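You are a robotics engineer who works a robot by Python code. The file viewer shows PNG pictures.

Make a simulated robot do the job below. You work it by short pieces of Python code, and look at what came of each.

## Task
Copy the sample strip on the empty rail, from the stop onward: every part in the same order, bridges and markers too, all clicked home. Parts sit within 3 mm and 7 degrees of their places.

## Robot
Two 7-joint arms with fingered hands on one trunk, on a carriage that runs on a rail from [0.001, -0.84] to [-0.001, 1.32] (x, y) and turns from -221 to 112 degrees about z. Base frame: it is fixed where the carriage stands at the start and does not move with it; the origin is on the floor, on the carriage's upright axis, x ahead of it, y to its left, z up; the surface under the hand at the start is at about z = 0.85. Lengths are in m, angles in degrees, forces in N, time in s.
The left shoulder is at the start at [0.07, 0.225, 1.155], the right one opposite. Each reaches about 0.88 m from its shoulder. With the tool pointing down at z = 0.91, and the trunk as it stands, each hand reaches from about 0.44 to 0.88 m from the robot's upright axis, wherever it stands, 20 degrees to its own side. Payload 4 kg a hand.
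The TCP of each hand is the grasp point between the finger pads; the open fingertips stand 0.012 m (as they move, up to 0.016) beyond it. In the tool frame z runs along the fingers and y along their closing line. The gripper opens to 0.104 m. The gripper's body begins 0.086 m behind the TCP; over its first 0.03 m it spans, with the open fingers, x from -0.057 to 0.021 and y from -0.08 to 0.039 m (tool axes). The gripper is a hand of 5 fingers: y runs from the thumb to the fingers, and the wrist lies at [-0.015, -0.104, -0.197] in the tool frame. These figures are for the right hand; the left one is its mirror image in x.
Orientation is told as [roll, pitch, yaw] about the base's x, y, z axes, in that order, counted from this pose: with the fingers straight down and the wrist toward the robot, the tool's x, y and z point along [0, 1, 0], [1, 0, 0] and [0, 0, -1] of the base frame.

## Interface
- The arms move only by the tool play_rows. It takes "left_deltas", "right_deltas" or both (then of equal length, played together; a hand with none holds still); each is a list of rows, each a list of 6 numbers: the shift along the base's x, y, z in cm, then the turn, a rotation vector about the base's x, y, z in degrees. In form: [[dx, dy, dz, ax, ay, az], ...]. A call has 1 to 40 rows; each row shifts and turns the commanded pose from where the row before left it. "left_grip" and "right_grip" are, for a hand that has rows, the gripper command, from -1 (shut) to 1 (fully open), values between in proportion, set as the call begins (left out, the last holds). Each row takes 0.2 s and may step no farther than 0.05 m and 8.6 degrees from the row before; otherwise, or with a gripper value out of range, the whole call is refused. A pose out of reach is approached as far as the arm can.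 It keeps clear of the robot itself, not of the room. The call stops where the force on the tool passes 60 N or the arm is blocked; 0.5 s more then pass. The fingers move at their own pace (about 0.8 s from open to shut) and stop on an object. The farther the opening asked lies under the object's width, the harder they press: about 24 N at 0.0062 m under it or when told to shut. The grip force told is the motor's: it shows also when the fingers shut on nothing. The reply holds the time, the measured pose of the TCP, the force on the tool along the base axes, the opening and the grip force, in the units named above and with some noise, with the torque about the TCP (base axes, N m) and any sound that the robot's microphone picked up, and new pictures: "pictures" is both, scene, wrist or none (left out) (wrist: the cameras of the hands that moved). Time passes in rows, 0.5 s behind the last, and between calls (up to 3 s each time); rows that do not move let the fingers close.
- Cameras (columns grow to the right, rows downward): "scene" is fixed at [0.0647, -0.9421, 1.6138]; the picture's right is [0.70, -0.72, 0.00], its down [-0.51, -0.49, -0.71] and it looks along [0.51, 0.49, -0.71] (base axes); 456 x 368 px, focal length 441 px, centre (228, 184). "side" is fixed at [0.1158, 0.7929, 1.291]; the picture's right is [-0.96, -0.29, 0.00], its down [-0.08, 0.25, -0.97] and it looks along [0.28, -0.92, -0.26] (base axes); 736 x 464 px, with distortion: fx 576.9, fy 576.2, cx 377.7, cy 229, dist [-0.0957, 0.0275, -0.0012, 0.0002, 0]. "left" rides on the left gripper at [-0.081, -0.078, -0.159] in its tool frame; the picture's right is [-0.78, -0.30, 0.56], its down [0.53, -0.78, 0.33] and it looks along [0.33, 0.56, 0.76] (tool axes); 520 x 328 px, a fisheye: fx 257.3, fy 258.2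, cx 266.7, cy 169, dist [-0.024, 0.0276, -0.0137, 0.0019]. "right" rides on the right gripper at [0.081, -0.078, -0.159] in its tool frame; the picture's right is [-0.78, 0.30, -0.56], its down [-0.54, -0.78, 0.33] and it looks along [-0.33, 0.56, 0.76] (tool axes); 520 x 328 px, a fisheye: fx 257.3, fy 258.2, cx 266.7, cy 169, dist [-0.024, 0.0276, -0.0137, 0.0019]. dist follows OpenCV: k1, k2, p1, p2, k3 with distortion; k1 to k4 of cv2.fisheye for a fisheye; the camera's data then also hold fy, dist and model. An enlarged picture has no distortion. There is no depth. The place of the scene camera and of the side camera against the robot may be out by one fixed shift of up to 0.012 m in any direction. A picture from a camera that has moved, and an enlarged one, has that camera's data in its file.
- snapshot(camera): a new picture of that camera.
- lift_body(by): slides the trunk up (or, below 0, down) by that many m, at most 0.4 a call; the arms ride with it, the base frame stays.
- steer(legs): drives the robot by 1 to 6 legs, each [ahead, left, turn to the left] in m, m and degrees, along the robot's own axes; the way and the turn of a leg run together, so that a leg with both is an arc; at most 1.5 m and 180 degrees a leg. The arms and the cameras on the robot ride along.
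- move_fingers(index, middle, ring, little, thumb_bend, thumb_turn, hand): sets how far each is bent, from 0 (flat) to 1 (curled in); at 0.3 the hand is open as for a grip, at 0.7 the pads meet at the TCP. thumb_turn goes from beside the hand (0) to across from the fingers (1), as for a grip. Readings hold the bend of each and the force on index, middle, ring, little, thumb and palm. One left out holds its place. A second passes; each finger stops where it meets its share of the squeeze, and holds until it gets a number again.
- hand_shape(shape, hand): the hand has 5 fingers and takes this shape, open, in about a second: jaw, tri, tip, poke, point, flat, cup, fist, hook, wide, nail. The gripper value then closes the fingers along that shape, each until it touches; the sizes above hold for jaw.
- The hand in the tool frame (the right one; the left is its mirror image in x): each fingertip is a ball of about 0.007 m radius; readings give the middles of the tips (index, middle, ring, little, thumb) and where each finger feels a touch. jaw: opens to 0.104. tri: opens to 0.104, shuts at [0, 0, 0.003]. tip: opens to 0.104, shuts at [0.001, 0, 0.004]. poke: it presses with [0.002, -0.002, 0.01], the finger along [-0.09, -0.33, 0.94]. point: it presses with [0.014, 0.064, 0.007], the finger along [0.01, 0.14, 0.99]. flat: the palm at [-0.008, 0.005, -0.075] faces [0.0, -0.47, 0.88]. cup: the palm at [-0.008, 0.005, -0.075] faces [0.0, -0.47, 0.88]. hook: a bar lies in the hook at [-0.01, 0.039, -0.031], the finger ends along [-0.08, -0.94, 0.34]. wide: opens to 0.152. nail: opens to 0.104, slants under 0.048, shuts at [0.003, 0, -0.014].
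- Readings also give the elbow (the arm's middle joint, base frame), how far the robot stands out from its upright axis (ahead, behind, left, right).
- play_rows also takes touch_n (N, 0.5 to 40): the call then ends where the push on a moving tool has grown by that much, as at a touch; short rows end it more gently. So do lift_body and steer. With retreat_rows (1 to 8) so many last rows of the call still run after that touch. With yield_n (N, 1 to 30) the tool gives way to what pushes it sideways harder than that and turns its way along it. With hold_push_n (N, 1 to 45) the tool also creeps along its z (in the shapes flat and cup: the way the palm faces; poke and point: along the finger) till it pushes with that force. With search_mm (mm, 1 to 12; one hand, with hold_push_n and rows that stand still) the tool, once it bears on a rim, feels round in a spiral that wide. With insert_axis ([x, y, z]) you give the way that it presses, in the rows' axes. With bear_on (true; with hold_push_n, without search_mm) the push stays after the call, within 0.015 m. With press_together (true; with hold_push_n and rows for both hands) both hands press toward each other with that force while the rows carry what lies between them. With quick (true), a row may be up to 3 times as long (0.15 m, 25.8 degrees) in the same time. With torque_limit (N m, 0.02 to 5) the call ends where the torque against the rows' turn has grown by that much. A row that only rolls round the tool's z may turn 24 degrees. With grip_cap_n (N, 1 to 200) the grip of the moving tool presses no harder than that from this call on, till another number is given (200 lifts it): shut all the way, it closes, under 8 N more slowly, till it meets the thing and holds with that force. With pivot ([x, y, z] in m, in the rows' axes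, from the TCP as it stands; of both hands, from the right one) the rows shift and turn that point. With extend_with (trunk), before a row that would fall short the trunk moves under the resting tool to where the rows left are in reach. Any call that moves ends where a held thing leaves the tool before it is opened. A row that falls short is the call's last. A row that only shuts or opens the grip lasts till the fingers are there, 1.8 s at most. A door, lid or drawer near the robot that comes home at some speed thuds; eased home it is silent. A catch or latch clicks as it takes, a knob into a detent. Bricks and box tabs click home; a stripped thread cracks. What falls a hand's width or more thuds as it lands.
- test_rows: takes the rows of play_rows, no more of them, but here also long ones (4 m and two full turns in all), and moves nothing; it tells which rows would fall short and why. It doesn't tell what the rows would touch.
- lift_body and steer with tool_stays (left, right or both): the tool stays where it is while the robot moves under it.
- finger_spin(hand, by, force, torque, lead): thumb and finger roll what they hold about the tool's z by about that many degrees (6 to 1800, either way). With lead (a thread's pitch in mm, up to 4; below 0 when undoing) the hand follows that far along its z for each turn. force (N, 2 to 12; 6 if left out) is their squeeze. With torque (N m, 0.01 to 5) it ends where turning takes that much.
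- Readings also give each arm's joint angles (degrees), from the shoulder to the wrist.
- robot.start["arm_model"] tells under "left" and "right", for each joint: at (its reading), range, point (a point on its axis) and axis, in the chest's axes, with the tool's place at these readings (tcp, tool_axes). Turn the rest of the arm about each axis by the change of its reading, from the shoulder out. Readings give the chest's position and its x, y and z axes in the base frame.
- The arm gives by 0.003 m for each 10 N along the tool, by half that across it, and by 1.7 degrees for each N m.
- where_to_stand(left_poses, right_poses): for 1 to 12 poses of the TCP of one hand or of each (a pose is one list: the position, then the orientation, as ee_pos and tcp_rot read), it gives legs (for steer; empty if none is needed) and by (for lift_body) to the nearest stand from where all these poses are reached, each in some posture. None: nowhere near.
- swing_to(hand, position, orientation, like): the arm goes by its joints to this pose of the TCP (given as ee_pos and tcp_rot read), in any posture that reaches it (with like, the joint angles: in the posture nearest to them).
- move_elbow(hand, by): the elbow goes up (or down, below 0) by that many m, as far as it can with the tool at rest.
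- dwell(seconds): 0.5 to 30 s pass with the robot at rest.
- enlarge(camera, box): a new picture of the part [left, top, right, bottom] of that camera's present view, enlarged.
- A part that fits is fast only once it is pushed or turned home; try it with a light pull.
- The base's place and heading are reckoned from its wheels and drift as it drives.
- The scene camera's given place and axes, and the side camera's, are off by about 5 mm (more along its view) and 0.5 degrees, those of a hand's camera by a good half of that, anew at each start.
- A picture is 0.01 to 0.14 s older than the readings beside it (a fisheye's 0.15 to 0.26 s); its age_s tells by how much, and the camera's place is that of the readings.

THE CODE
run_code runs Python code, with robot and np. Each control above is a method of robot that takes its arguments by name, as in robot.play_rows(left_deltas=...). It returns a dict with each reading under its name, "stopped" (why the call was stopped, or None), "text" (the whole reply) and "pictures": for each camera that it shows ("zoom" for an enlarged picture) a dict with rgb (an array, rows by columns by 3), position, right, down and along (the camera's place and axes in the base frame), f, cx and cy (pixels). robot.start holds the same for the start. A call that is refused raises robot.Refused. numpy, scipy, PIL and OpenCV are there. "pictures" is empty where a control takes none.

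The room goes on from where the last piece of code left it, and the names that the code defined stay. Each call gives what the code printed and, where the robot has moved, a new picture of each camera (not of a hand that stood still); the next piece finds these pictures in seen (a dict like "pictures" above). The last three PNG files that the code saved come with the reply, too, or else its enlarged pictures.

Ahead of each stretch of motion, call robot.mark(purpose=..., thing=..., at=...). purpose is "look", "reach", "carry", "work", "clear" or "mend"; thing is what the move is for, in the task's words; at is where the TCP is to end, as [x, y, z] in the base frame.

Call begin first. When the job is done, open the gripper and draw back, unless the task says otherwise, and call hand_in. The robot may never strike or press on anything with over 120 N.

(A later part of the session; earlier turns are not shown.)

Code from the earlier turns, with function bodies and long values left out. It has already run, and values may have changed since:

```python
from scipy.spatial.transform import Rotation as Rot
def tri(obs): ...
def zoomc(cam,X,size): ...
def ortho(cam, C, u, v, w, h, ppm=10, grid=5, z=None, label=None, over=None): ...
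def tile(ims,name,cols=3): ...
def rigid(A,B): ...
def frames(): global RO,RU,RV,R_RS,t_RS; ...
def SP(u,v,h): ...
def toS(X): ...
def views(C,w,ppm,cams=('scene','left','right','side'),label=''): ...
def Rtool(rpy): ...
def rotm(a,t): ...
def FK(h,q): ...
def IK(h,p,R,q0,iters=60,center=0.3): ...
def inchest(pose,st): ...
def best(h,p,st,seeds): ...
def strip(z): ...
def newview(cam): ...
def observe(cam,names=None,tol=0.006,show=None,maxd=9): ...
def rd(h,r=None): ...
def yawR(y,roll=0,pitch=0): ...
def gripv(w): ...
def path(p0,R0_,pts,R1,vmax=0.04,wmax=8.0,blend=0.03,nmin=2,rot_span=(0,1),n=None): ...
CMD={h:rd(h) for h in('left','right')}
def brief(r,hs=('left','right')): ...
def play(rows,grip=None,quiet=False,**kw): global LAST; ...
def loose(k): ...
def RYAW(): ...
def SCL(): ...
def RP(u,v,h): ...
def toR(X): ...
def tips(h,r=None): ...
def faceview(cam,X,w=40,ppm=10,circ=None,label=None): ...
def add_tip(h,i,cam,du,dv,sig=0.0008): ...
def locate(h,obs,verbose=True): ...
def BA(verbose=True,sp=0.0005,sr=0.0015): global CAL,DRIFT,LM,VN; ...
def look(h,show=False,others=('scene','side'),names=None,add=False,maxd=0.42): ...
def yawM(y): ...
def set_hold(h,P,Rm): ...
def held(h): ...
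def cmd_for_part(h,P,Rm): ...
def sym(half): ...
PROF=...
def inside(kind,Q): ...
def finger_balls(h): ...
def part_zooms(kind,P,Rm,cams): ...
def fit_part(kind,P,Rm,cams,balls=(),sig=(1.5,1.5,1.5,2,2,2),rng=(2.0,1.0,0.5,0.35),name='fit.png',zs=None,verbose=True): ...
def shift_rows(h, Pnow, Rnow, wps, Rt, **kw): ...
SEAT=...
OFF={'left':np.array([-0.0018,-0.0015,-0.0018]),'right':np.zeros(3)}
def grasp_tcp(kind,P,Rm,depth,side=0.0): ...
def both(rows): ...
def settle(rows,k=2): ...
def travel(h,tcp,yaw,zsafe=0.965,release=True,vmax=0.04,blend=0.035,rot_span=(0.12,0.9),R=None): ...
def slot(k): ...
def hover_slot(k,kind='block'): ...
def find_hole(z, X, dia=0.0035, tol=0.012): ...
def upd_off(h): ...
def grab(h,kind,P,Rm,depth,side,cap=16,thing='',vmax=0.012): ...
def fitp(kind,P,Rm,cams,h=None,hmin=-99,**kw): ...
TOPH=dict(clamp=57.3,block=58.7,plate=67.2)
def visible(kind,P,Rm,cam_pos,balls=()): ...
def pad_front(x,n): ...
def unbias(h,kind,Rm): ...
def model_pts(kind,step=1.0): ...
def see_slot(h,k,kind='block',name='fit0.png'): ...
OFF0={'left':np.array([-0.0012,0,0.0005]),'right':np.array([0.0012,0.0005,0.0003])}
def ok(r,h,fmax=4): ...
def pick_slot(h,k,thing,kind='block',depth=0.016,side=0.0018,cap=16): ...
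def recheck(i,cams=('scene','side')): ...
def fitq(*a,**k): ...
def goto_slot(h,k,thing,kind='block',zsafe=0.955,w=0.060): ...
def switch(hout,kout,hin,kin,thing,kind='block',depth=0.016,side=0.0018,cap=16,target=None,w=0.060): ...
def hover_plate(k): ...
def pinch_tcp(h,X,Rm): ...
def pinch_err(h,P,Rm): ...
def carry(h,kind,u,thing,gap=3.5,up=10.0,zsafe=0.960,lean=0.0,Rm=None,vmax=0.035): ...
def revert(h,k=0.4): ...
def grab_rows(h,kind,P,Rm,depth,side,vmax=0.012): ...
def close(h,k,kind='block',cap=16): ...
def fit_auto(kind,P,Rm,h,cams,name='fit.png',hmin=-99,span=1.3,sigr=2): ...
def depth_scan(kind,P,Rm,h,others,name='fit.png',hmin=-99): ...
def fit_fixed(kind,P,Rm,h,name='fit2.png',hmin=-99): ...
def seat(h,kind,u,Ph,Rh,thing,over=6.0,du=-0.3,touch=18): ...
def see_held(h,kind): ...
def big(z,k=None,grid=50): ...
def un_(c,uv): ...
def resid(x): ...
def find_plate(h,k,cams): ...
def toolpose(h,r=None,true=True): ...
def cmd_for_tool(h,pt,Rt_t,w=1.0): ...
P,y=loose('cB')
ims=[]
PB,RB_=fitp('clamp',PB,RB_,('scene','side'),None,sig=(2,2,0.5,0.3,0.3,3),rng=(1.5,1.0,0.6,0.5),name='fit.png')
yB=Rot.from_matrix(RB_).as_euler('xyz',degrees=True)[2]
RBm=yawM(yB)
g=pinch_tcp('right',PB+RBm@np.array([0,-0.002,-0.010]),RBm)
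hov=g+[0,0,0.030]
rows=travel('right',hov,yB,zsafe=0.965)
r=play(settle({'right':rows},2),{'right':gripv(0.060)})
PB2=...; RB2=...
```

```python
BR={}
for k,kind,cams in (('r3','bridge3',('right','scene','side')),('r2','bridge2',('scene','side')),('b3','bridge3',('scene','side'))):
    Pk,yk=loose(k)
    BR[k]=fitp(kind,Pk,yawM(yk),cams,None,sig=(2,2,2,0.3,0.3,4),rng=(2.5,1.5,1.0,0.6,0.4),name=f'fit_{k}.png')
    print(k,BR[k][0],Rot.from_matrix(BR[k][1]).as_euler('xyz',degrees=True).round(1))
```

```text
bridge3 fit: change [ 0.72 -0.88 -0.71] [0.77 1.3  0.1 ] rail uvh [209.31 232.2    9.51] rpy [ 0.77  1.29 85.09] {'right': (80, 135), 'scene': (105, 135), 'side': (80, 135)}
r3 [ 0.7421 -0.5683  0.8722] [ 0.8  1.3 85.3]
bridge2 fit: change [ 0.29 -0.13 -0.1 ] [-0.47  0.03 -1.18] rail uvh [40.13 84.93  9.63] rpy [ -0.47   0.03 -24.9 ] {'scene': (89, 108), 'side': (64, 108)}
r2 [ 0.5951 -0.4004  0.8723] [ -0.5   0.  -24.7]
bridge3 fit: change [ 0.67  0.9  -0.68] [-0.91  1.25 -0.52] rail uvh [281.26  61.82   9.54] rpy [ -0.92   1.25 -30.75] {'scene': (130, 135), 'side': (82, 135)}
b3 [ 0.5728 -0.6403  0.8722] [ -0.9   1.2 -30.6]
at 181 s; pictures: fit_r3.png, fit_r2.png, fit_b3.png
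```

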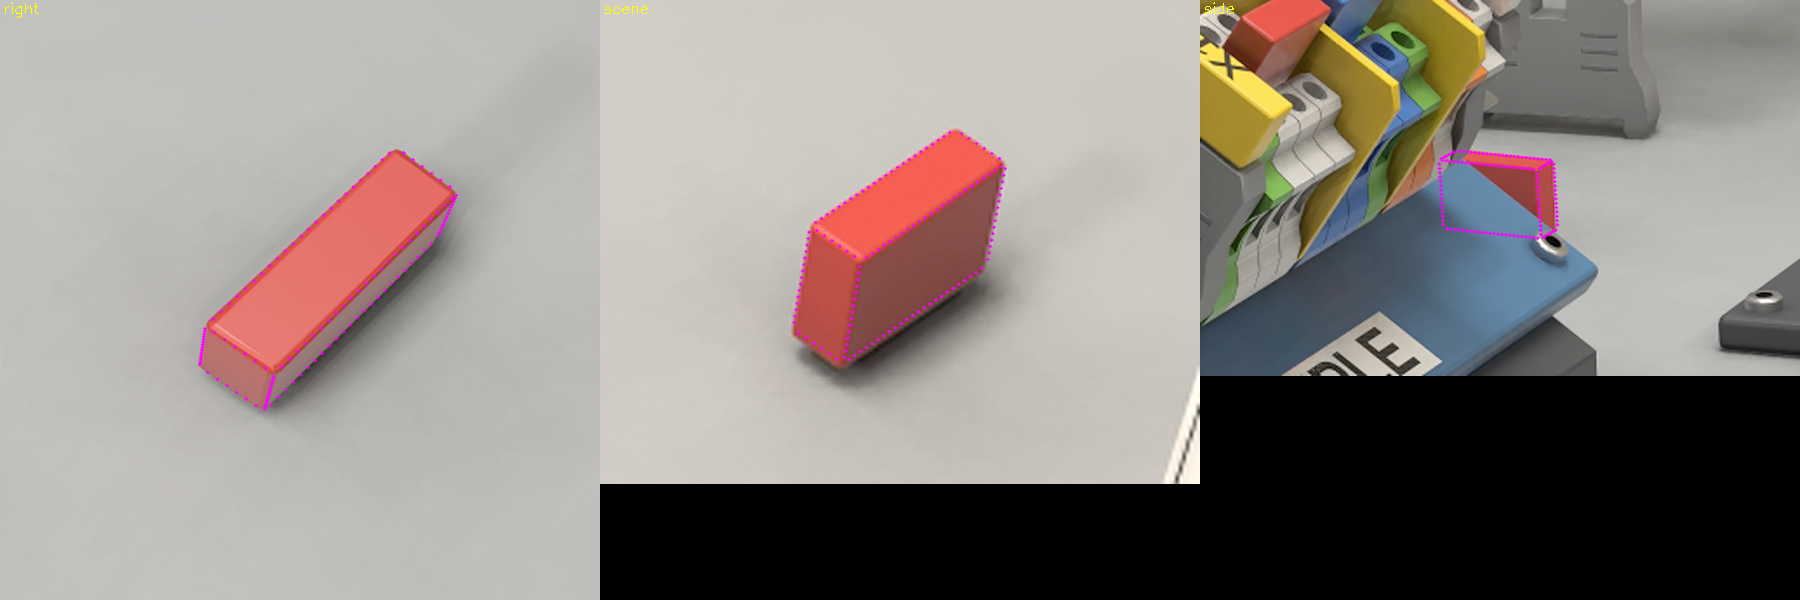

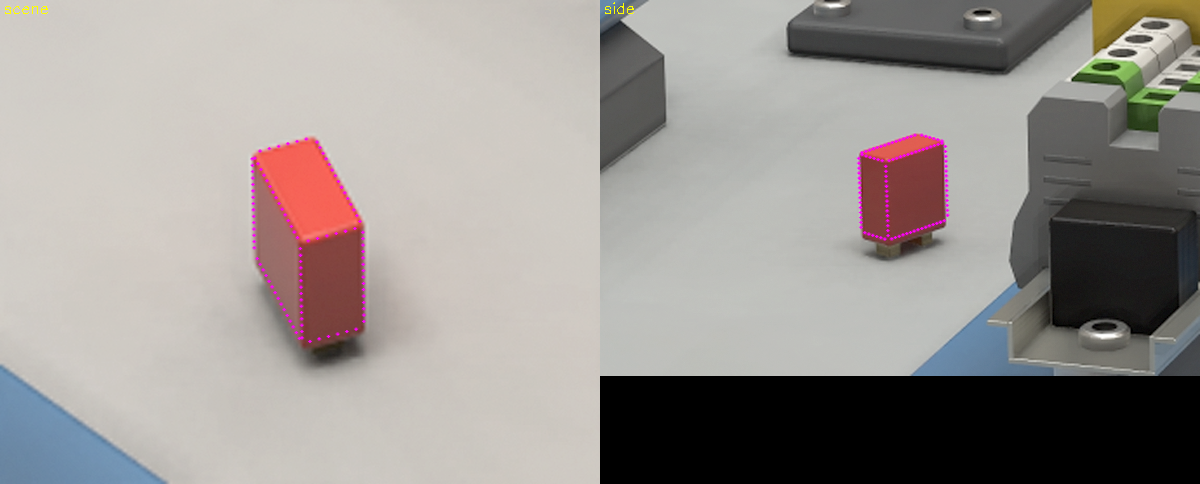

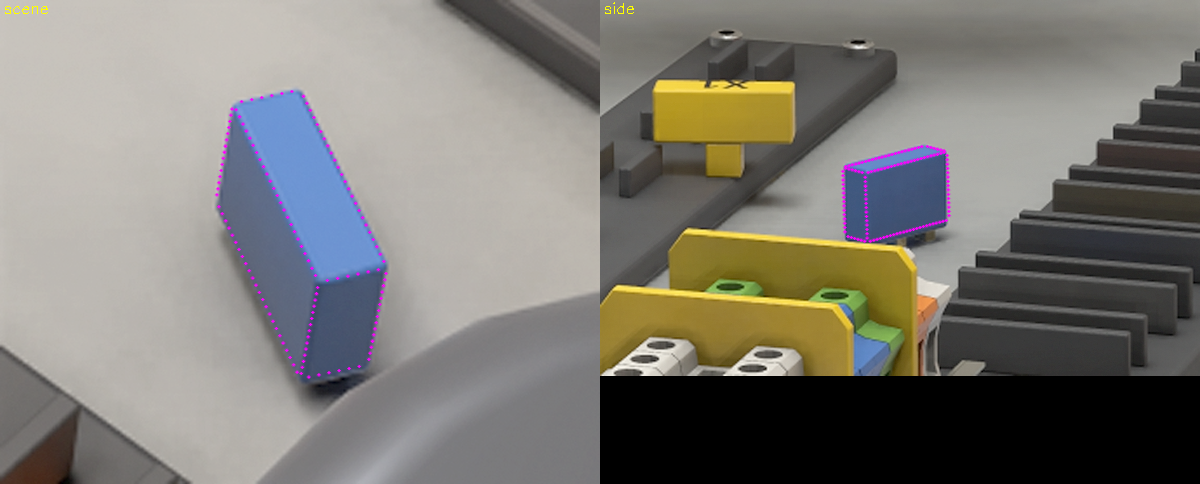

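```python
RBm=yawM(4.0)
rows,g=grab_rows('right','clamp',PB2,RBm,0.010,0.0015)
robot.mark(purpose='reach',thing='the second end clamp',at=g.tolist())
r=play(settle({'right':rows},1)); ok(r,'right')
look('right')
PB3,RB3=fitp('clamp',PB2,RB2,('right','side'),'right',sig=(2,2,0.5,0.3,0.3,3),rng=(1.5,1.0,0.6,0.4),name='fit.png')
print(pinch_err('right',PB3,RB3), (RB3.T@(tips('right')-PB3).T).T*1000)
```

```text
right pos [0.7689, -0.666, 0.8804] rot [-0.2, -0.1, 4.1] F [-0.4, 0.6, 0.0] T [-0.02, -0.01, 0.01] open 0.0596 gf 0.1
   tips [0.0008, 0.037, 0.0036] [-0.0006, -0.0382, 0.0027] ff [0.1, 0.1, 0.1, 0.0, 0.0, 0.1] q [65.7, 56.4, -63.5, 70.4, 61.3, -56.4, 23.9]
   t 181.9 stopped None ["right joints allow a turn about the tool's z of: [100.0, -60.0]"]
right view 33 n 2 / 2 ['F2', 'S3'] res 0.01 true tcp [ 0.7687 -0.6657  0.8833] [-0.28 -0.03  3.95] true-cmd [0.4 1.  2.7]
clamp fit: change [-0.1  -0.12 -0.01] [ 0.08 -0.21  0.24] rail uvh [305.61 259.97  25.39] rpy [0.53 0.25 4.01] {'right': (231, 290), 'side': (194, 289)}
[-1.4222 -2.0895 -6.8664] [[ 35.5887  -1.0553  -8.1019]
 [-39.6198  -2.1461  -7.5508]]
at 182 s; pictures: scene, right, side, fit.png
```

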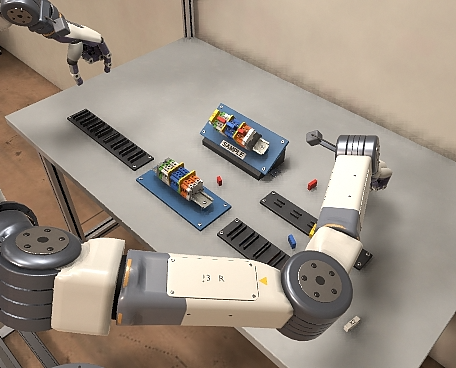

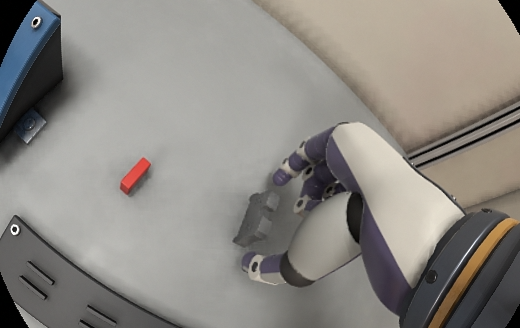

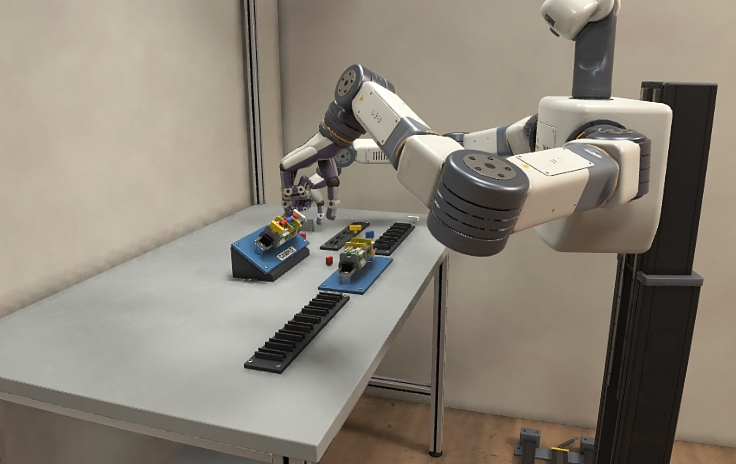

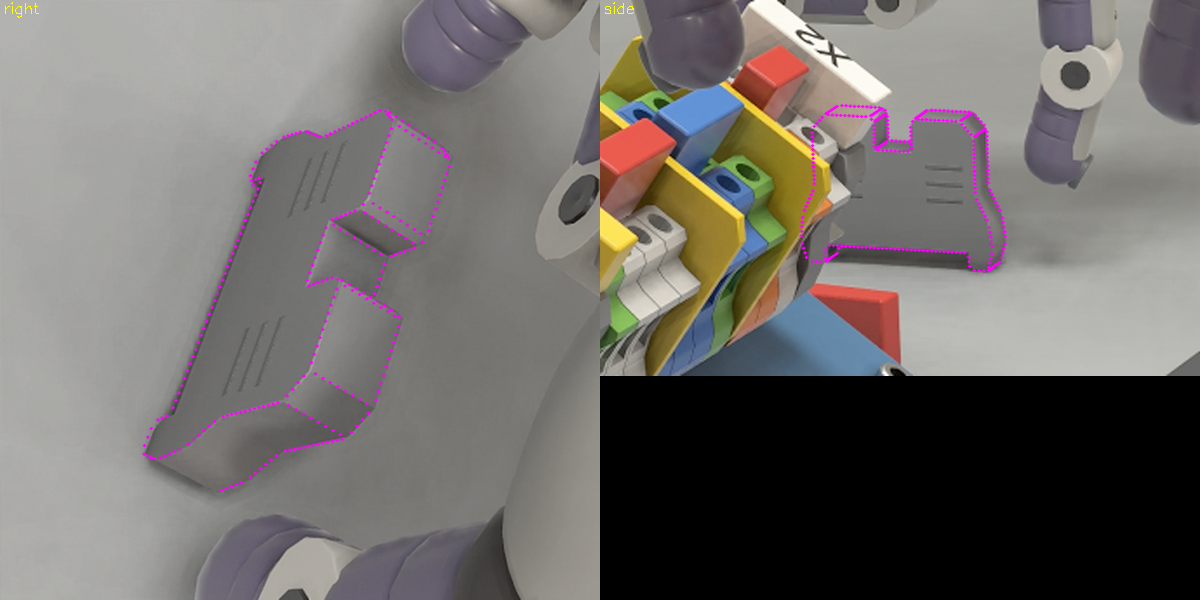

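```python
robot.mark(purpose='reach',thing='the second end clamp',at=(g).tolist())
r=play({'right':[[0.13,0.03,-0.2,0,0,0],[0,0,0,0,0,0]]},{'right':-1},grip_cap_n=16); print(r['right_touch'])
look('right')
PB4,RB4=fitp('clamp',PB3,RB3,('right','side'),'right',sig=(2,2,0.5,1,1,3),rng=(2.0,1.2,0.6,0.4),name='fit.png')
set_hold('right',PB4,RB4); print(pinch_err('right',PB4,RB4), (RB4.T@(tips('right')-PB4).T).T*1000)
```

```text
right pos [0.7689, -0.6651, 0.8784] rot [-0.2, -0.2, 4.1] F [0.1, 0.6, -0.5] T [-0.02, -0.02, 0.03] open 0.0428 gf 0.1
   tips [0.0, 0.0273, 0.0042] [-0.0005, -0.0292, 0.0027] ff [0.1, 0.0, 0.1, 0.1, 0.1, 0.0] q [65.6, 56.2, -63.5, 69.9, 61.3, -56.1, 23.7]
   t 182.7 stopped None ["right joints allow a turn about the tool's z of: [100.0, -60.0]"]
Traceback (most recent call last):
  File "code104", line 2, in <module>
    r=play({'right':[[0.13,0.03,-0.2,0,0,0],[0,0,0,0,0,0]]},{'right':-1},grip_cap_n=16); print(r['right_touch'])
                                                                                               ~^^^^^^^^^^^^^^^
KeyError: 'right_touch'
at 183 s; pictures: scene, right, side
```

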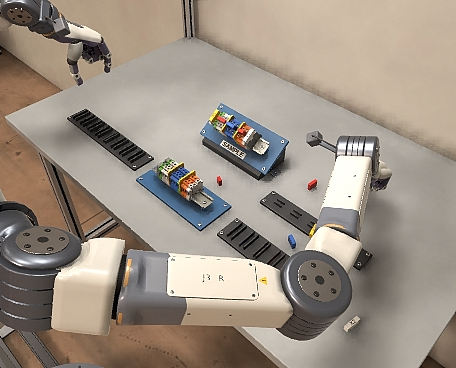

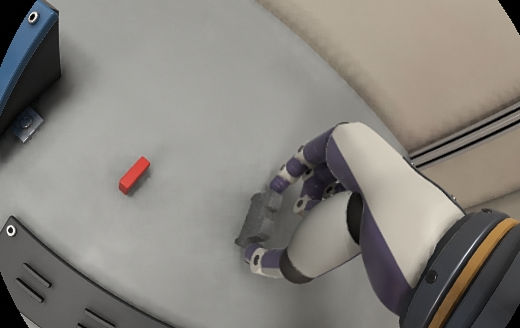

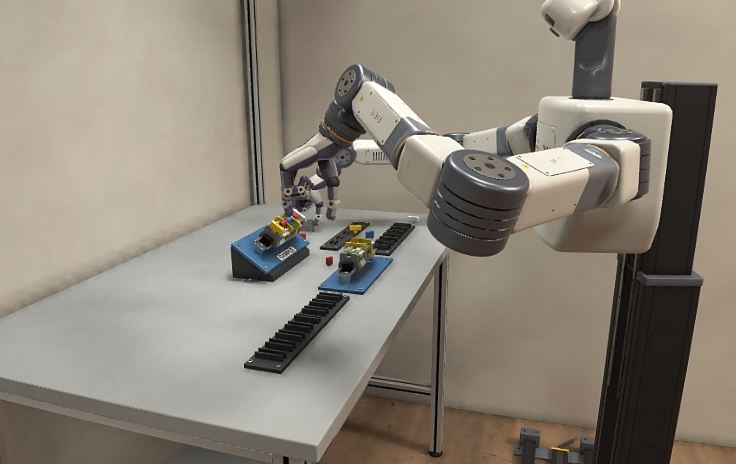

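```python
r=play({'right':np.zeros((1,6))},{'right':-1},grip_cap_n=16); print(r.get('right_touch'))
look('right')
PB4,RB4=fitp('clamp',PB3,RB3,('right','side'),'right',sig=(2,2,0.5,1,1,3),rng=(2.0,1.2,0.6,0.4),name='fit.png')
set_hold('right',PB4,RB4); print(pinch_err('right',PB4,RB4), (RB4.T@(tips('right')-PB4).T).T*1000)
```

```text
right pos [0.7689, -0.6651, 0.8783] rot [-0.2, -0.2, 4.1] F [0.4, -0.2, 0.2] T [0.01, 0.0, -0.04] open 0.0349 gf 16.2
   tips [0.0007, 0.0223, 0.0038] [-0.0003, -0.0258, 0.0023] ff [14.1, 0.0, 0.0, 0.1, 14.2, 0.1] q [65.6, 56.2, -63.5, 69.9, 61.3, -56.1, 23.7]
   t 183.6 stopped None ["right joints allow a turn about the tool's z of: [100.0, -60.0]"]
[[0.0006, 0.0196, 0.0036], None, None, None, [-0.0004, -0.0211, 0.0034]]
right view 34 n 2 / 2 ['F2', 'S3'] res 0.00 true tcp [ 0.7705 -0.6658  0.8783] [-0.22 -0.01  3.98] true-cmd [ 1.   0.6 -0.3]
clamp fit: change [-0.35  0.69  0.55] [ 0.35 -0.38  1.01] rail uvh [304.95 259.58  25.95] rpy [ 0.89 -0.15  5.02] {'right': (215, 271), 'side': (188, 279)}
[  0.6886  -3.1855 -12.4376] [[ 23.0029  -2.5871 -14.1026]
 [-25.1038  -2.5434 -12.4886]]
at 184 s; pictures: scene, right, side, fit.png
```

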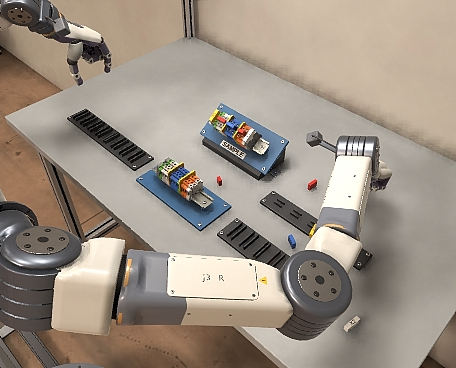

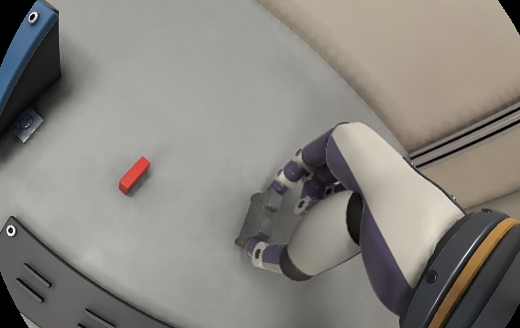

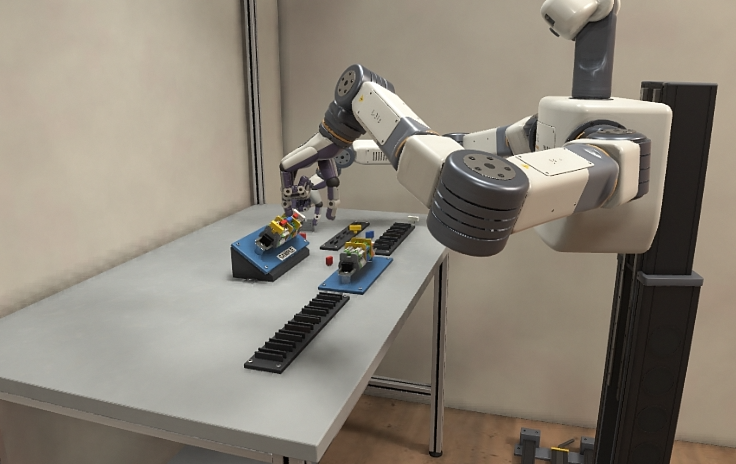

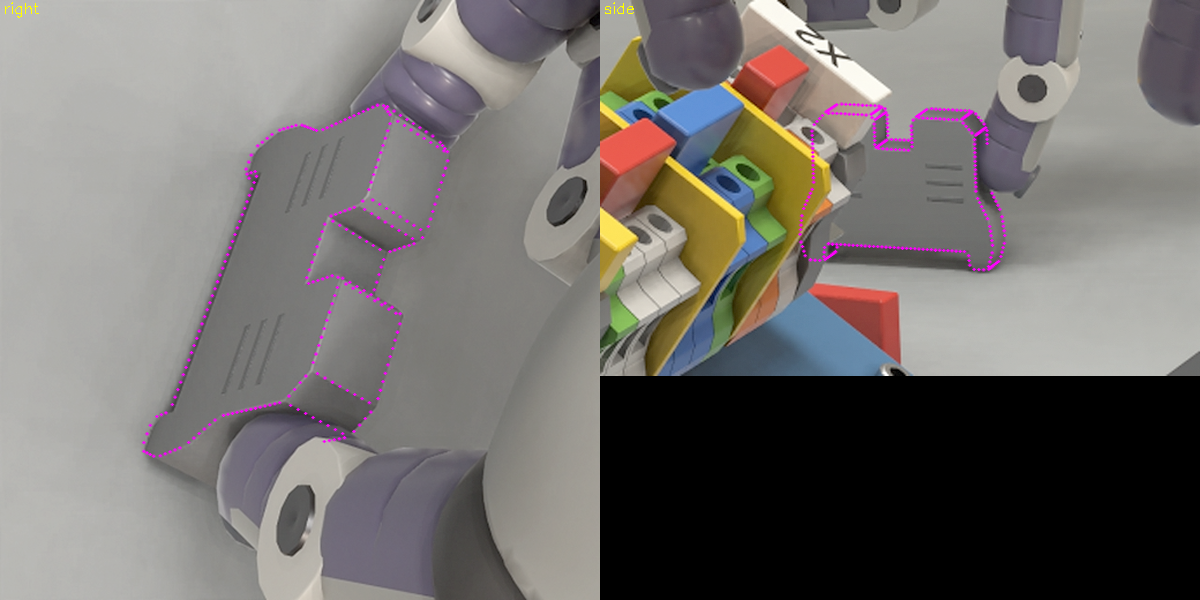

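```python
r=carry('right','clamp',SEAT[14][1],'the second end clamp',gap=3.5,up=10.0,zsafe=0.960); ok(r,'right')
Ph,Rh=see_held('right','clamp'); print(toR(Ph),pinch_err('right',Ph,Rh))
```

```text
right pos [0.5115, -0.4228, 0.9197] rot [-1.0, 0.0, -0.6] F [-0.1, 0.3, 0.0] T [0.01, -0.01, 0.02] open 0.034 gf 15.6
   tips [-0.0001, 0.023, 0.0044] [0.001, -0.0257, 0.0032] ff [14.8, 0.0, 0.1, 0.0, 14.9, 0.0] q [68.0, 46.3, -71.8, 128.7, 41.5, -100.9, 85.1]
   t 187.5 stopped None ["right joints allow a turn about the tool's z of: [80.0, -250.0]"]
right view 35 n 10 / 10 ['RA', 'RB', 'RD', 'Q1', 'L1', 'L2', 'S1', 'S3', 'S4', 'S6'] res 0.03 true tcp [ 0.5114 -0.4235  0.9194] [-0.8  -0.04 -0.85] true-cmd [ 1.   0.6 -0.3]
expected [60.39 -0.03 67.32]
one camera:  uvh [60.12  0.1  67.32] rpy [-0.6  -0.14 -0.72] {'right': (182, 218)} 0.83
clamp fit: change [0. 0. 0.] [-0.01  0.05 -0.04] rail uvh [60.11  0.1  67.32] rpy [-0.61 -0.08 -0.76] {'right': (180, 218)}
depth scan {'side': [0.18, 0.16, 0.21, 0.2, 0.13, 0.44, 0.75, 0.71, 0.69, 0.68, 0.49, 0.31, 0.29, 0.23, 0.21, 0.23, 0.17], 'scene': [0.04, 0.05, 0.04, 0.04, 0.05, 0.04, 0.05, 0.1, 0.08, 0.03, 0.04, 0.04, 0.03, 0.04, 0.03, 0.02, 0.03]}
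clamp fit: change [-0.45  0.58  0.94] [-0.16 -0.01  0.01] rail uvh [60.2   0.28 67.05] rpy [-0.77 -0.09 -0.75] {'right': (180, 217), 'side': (163, 185)}
[60.1976  0.281  67.0517] [  0.4467  -3.1322 -12.2302]
at 188 s; pictures: scene, right, side, fit.png
```

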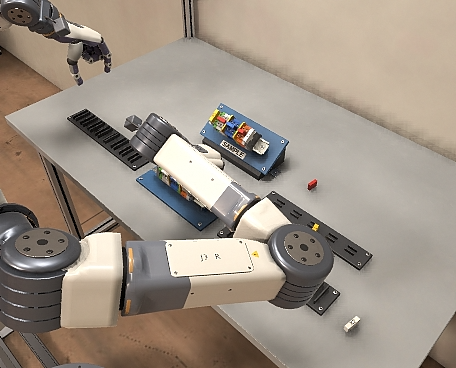

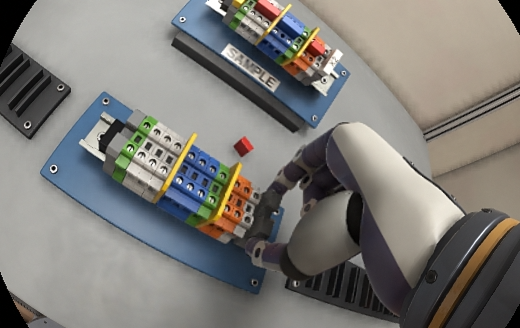

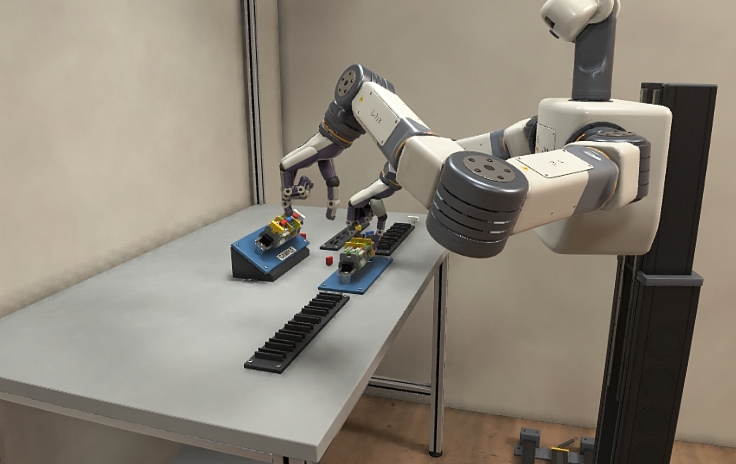

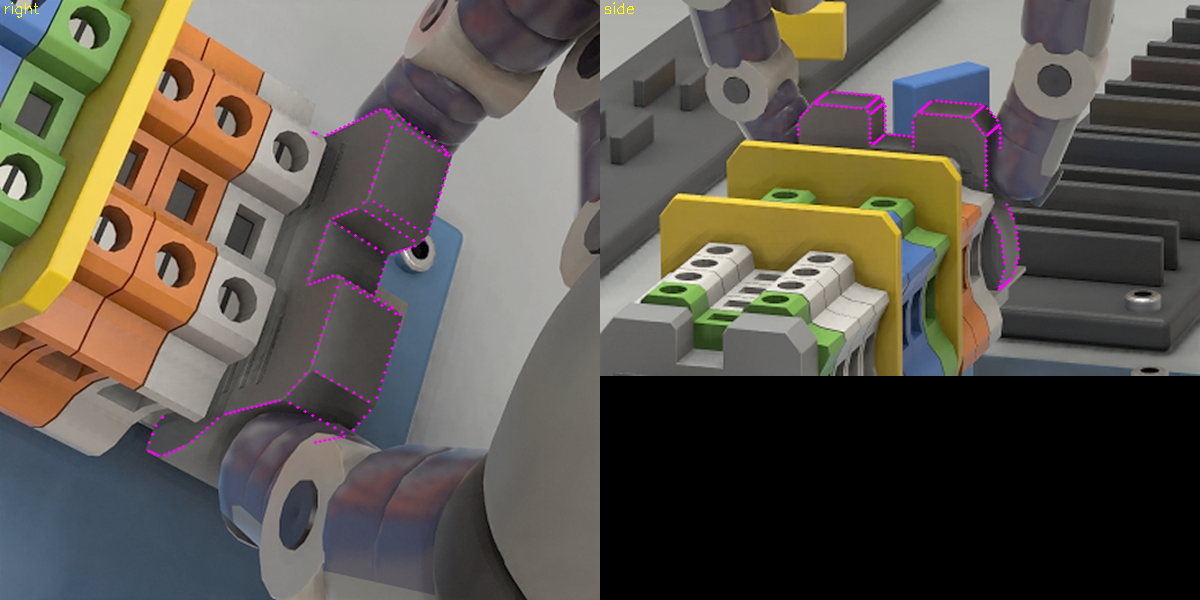

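```python
snap,out=seat('right','clamp',SEAT[14][1],Ph,Rh,'the second end clamp',du=-0.15)
print(toR(out[0]))
```

```text
right pos [0.5102, -0.4192, 0.9078] rot [0.0, -0.4, -0.3] F [-0.6, -1.1, 9.7] T [0.0, 0.06, -0.05] open 0.0343 gf 16.1
   tips [-0.0001, 0.023, 0.0044] [0.0, -0.0262, 0.0026] ff [16.1, 0.0, 0.0, 0.1, 16.3, 0.0] q [66.3, 46.4, -72.4, 128.4, 39.4, -98.9, 85.3]
   t 189.3 stopped None ["right joints allow a turn about the tool's z of: [80.0, -250.0]", 'heard: snap']
right view 36 n 11 / 11 ['RA', 'RB', 'RC', 'RD', 'Q1', 'L1', 'L2', 'S1', 'S3', 'S4', 'S6'] res 0.04 true tcp [ 0.5112 -0.4196  0.9085] [ 0.09 -0.33 -0.31] true-cmd [1.1 0.8 4.4]
one camera:  uvh [56.85  0.01 57.3 ] rpy [-0.07 -0.98  0.44] {'right': (106, 144)} 0.74
clamp fit: change [ 0.   -0.02 -0.09] [-0.09  0.61 -0.37] rail uvh [56.87  0.01 57.21] rpy [-0.16 -0.37  0.07] {'right': (105, 143), 'side': (69, 76)}
SNAP True
[56.8708  0.0133 57.2058]
at 189 s; pictures: scene, right, side, fit_seat.png
```

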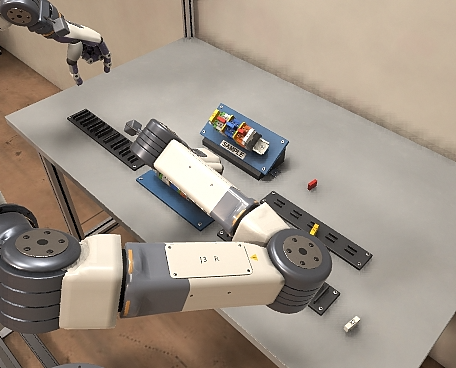

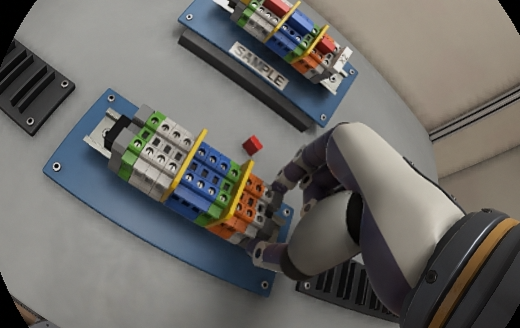

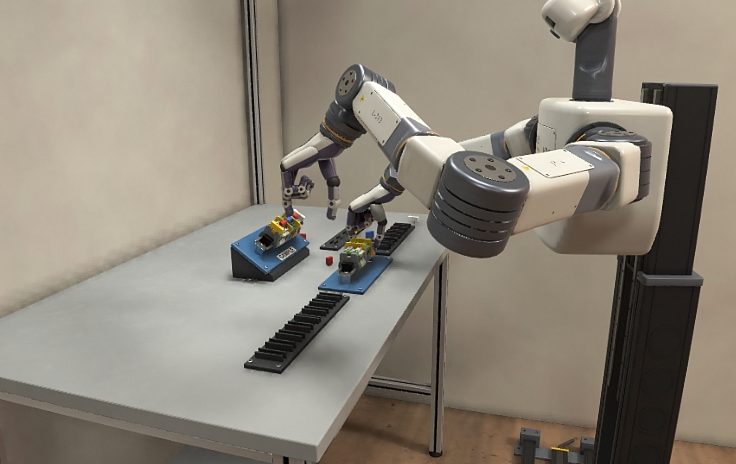

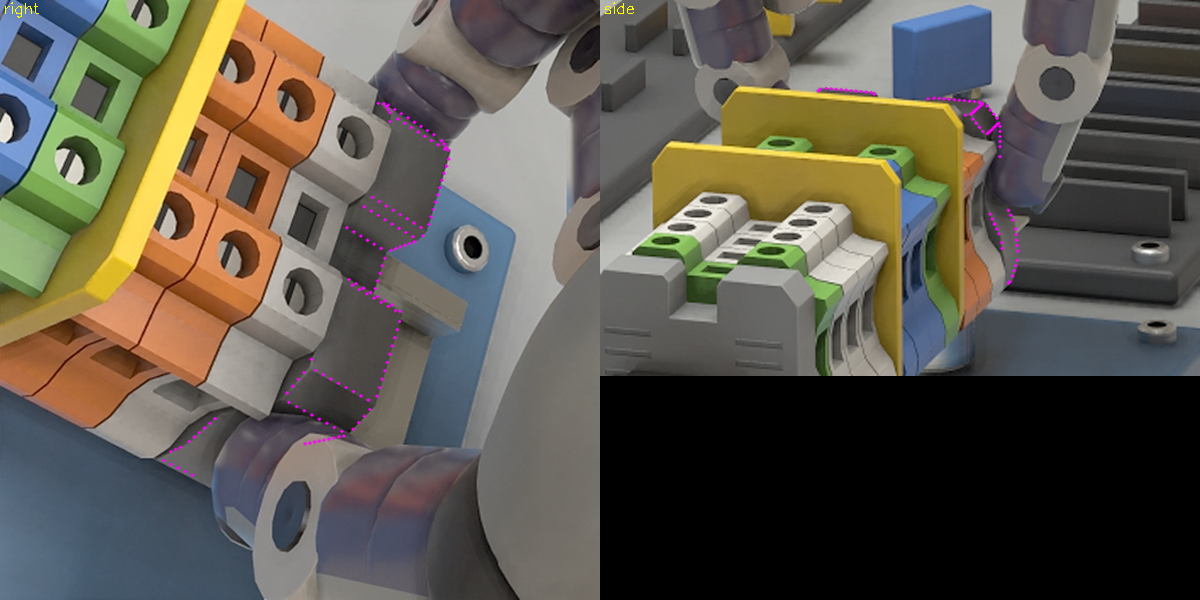

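```python
for k in ('bridge3','bridge2'):
    PROF[k]=([(-3.9,-17),(-3.9,0),(3.9,0),(3.9,-17)],PROF[k][1])
RS_=R_RS@yawM(RYAW())
for nm,kind,u,top in (('r3','bridge3',-30,71),('b3','bridge3',-0.1,71),('r2','bridge2',34.1,71),('X1','marker',-56.9,70),('X2','marker',56.8,70)):
    o=fitp(kind,SP(u,0,top),RS_,('right','scene','side'),None,hmin=-9,sig=(1.5,1.5,2,0.3,0.3,0.3),rng=(2.0,1.2,0.8,0.5),name=f's_{nm}.png' if nm in('b3','r2','X2') else None)
    print(nm,toS(o[0]).round(2))
```

```text
bridge3 fit: change [ 0.01 -0.16  1.79] [-0.39  1.41  0.02] rail uvh [-29.87 163.12 107.89] rpy [ -0.39 -33.59   0.01] {'right': (74, 78), 'scene': (83, 86), 'side': (82, 86)}
r3 [-29.84   0.01  72.8 ]
bridge3 fit: change [0.16 0.12 1.45] [-0.22  4.42  0.03] rail uvh [ -0.25 163.44 107.7 ] rpy [ -0.23 -30.58   0.02] {'right': (68, 86), 'scene': (73, 86), 'side': (69, 86)}
b3 [-0.23  0.16 72.45]
bridge2 fit: change [-0.02 -0.01  1.79] [-0.05  0.01 -0.03] rail uvh [ 34.08 163.1  107.88] rpy [ -0.03 -34.99  -0.04] {'right': (50, 68), 'scene': (54, 68), 'side': (64, 68)}
r2 [34.11 -0.02 72.8 ]
marker fit: change [-0.05  0.04  0.37] [-1.91 -0.04  0.19] rail uvh [-56.97 164.47 105.87] rpy [ -2.04 -35.03   0.23] {'scene': (96, 102), 'side': (99, 102)}
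X1 [-56.94  -0.05  70.37]
marker fit: change [ 0.13 -0.1   0.3 ] [-0.42  0.3  -0.03] rail uvh [ 56.88 164.65 105.92] rpy [ -0.39 -34.7   -0.05] {'right': (85, 102), 'scene': (92, 102), 'side': (83, 102)}
X2 [56.9   0.13 70.3 ]
at 189 s; pictures: s_b3.png, s_r2.png, s_X2.png
```

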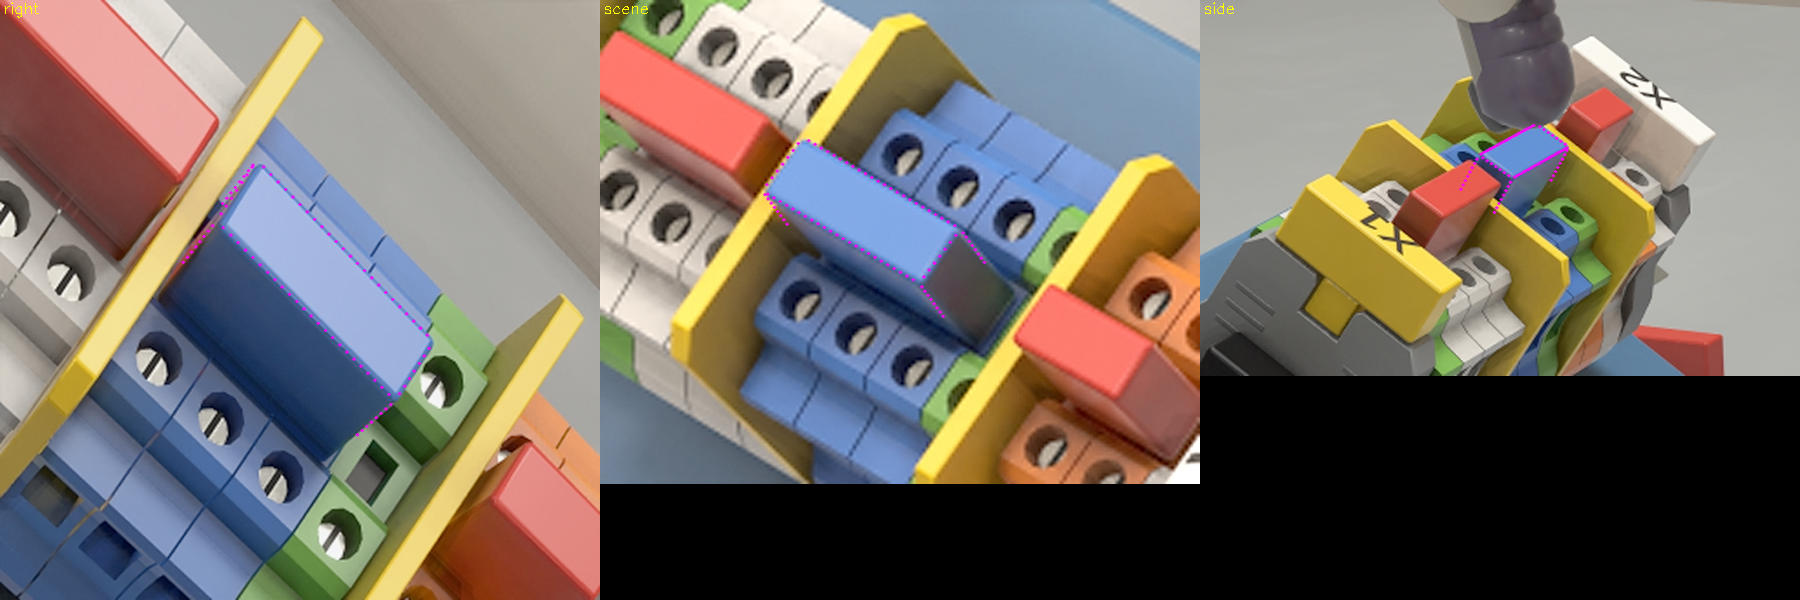

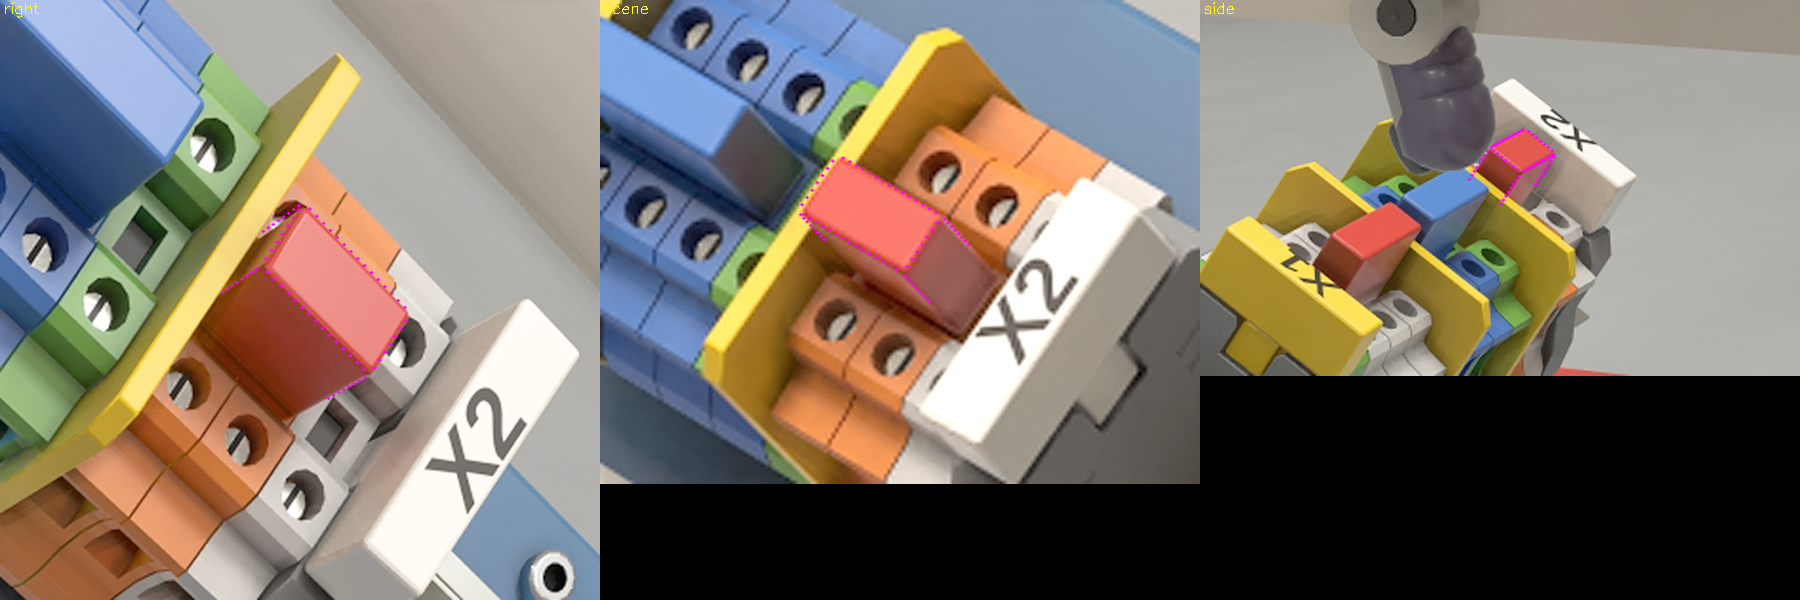

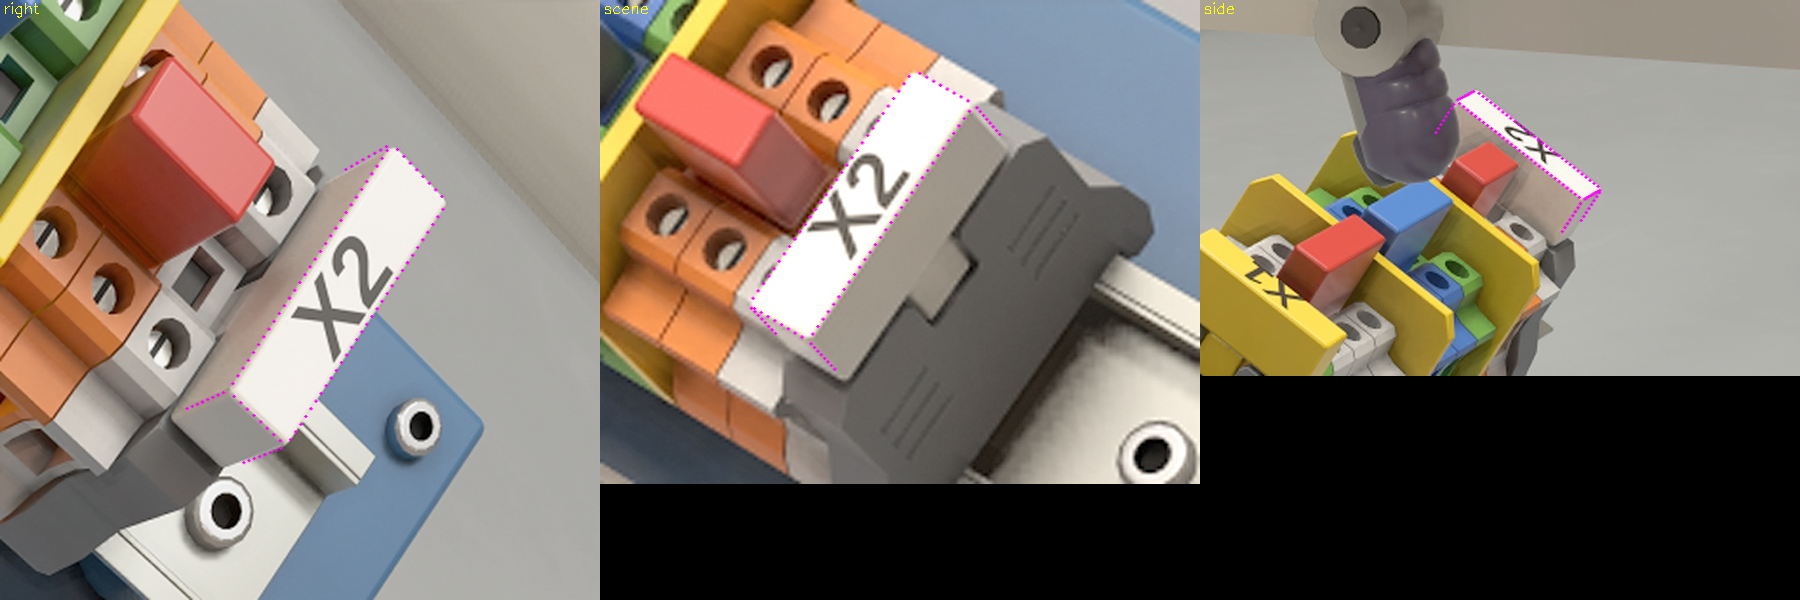

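```python
TOPH.update(bridge3=72.8,bridge2=72.8,marker=70.3)
for k in ('bridge3','bridge2'):
    PROF[k]=([(-3.9,-17.4),(-3.9,0),(3.9,0),(3.9,-17.4)],PROF[k][1])
def yawof(Rm): return Rot.from_matrix(Rm).as_euler('xyz',degrees=True)[2]
OFF['right']=np.array([0.001,0.0007,-0.0003])
Pb,Rb=BR['r2']; yb=yawof(Rb); Rb=yawM(yb)
g=pinch_tcp('right',Pb+[0,0,-0.003],Rb)
rows=travel('right',g+[0,0,0.022],yb,zsafe=0.958,vmax=0.03,blend=0.025,rot_span=(0.25,0.85))
t=robot.test_rows(right_deltas=rows.tolist())['text']; print(len(rows),t)
assert t.startswith('every row')
robot.mark(purpose='reach',thing='the small red bridge',at=g.tolist())
r=play(settle({'right':rows},2),{'right':gripv(0.050)}); ok(r,'right')
look('right')
Pb2,Rb2=fitp('bridge2',Pb+[0,0,0.0003],Rb,('right','side'),'right',sig=(2,2,1,0.3,0.3,3),rng=(1.5,1.0,0.6,0.4),name='fit.png')
print(pinch_err('right',Pb2,Rb2))
```

```text
9 every row is in reach
right fingertips at the last pose, as now bent (base frame): [[0.615, -0.409, 0.89], [0.59, -0.407, 0.953], [0.581, -0.421, 0.96], [0.574, -0.431, 0.965], [0.572, -0.389, 0.891]]
right pos [0.594, -0.398, 0.8925] rot [0.1, -0.1, -24.9] F [-0.1, 0.2, 0.4] T [0.0, -0.01, 0.02] open 0.0506 gf 0.0
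   tips [-0.0003, 0.0318, 0.0047] [0.0, -0.0331, 0.003] ff [0.0, 0.0, 0.1, 0.0, 0.0, 0.0] q [68.8, 33.4, -73.4, 105.6, 36.9, -106.8, 97.8]
   t 191.6 stopped None ["right joints allow a turn about the tool's z of: [80.0, -250.0]"]
right view 37 n 6 / 6 ['RB', 'Q1', 'Q2', 'L2', 'S1', 'S4'] res 0.19 true tcp [ 0.5951 -0.3993  0.8942] [  0.18  -0.02 -25.08] true-cmd [0.8 1.5 0.4]
bridge2 fit: change [-0.13  0.06 -0.04] [ 0.1  -0.03  2.65] rail uvh [40.02 84.84  9.89] rpy [  0.09  -0.03 -22.25] {'right': (102, 114), 'side': (75, 114)}
[-0.3373  0.664  19.4479]
at 192 s; pictures: scene, right, side, fit.png
```

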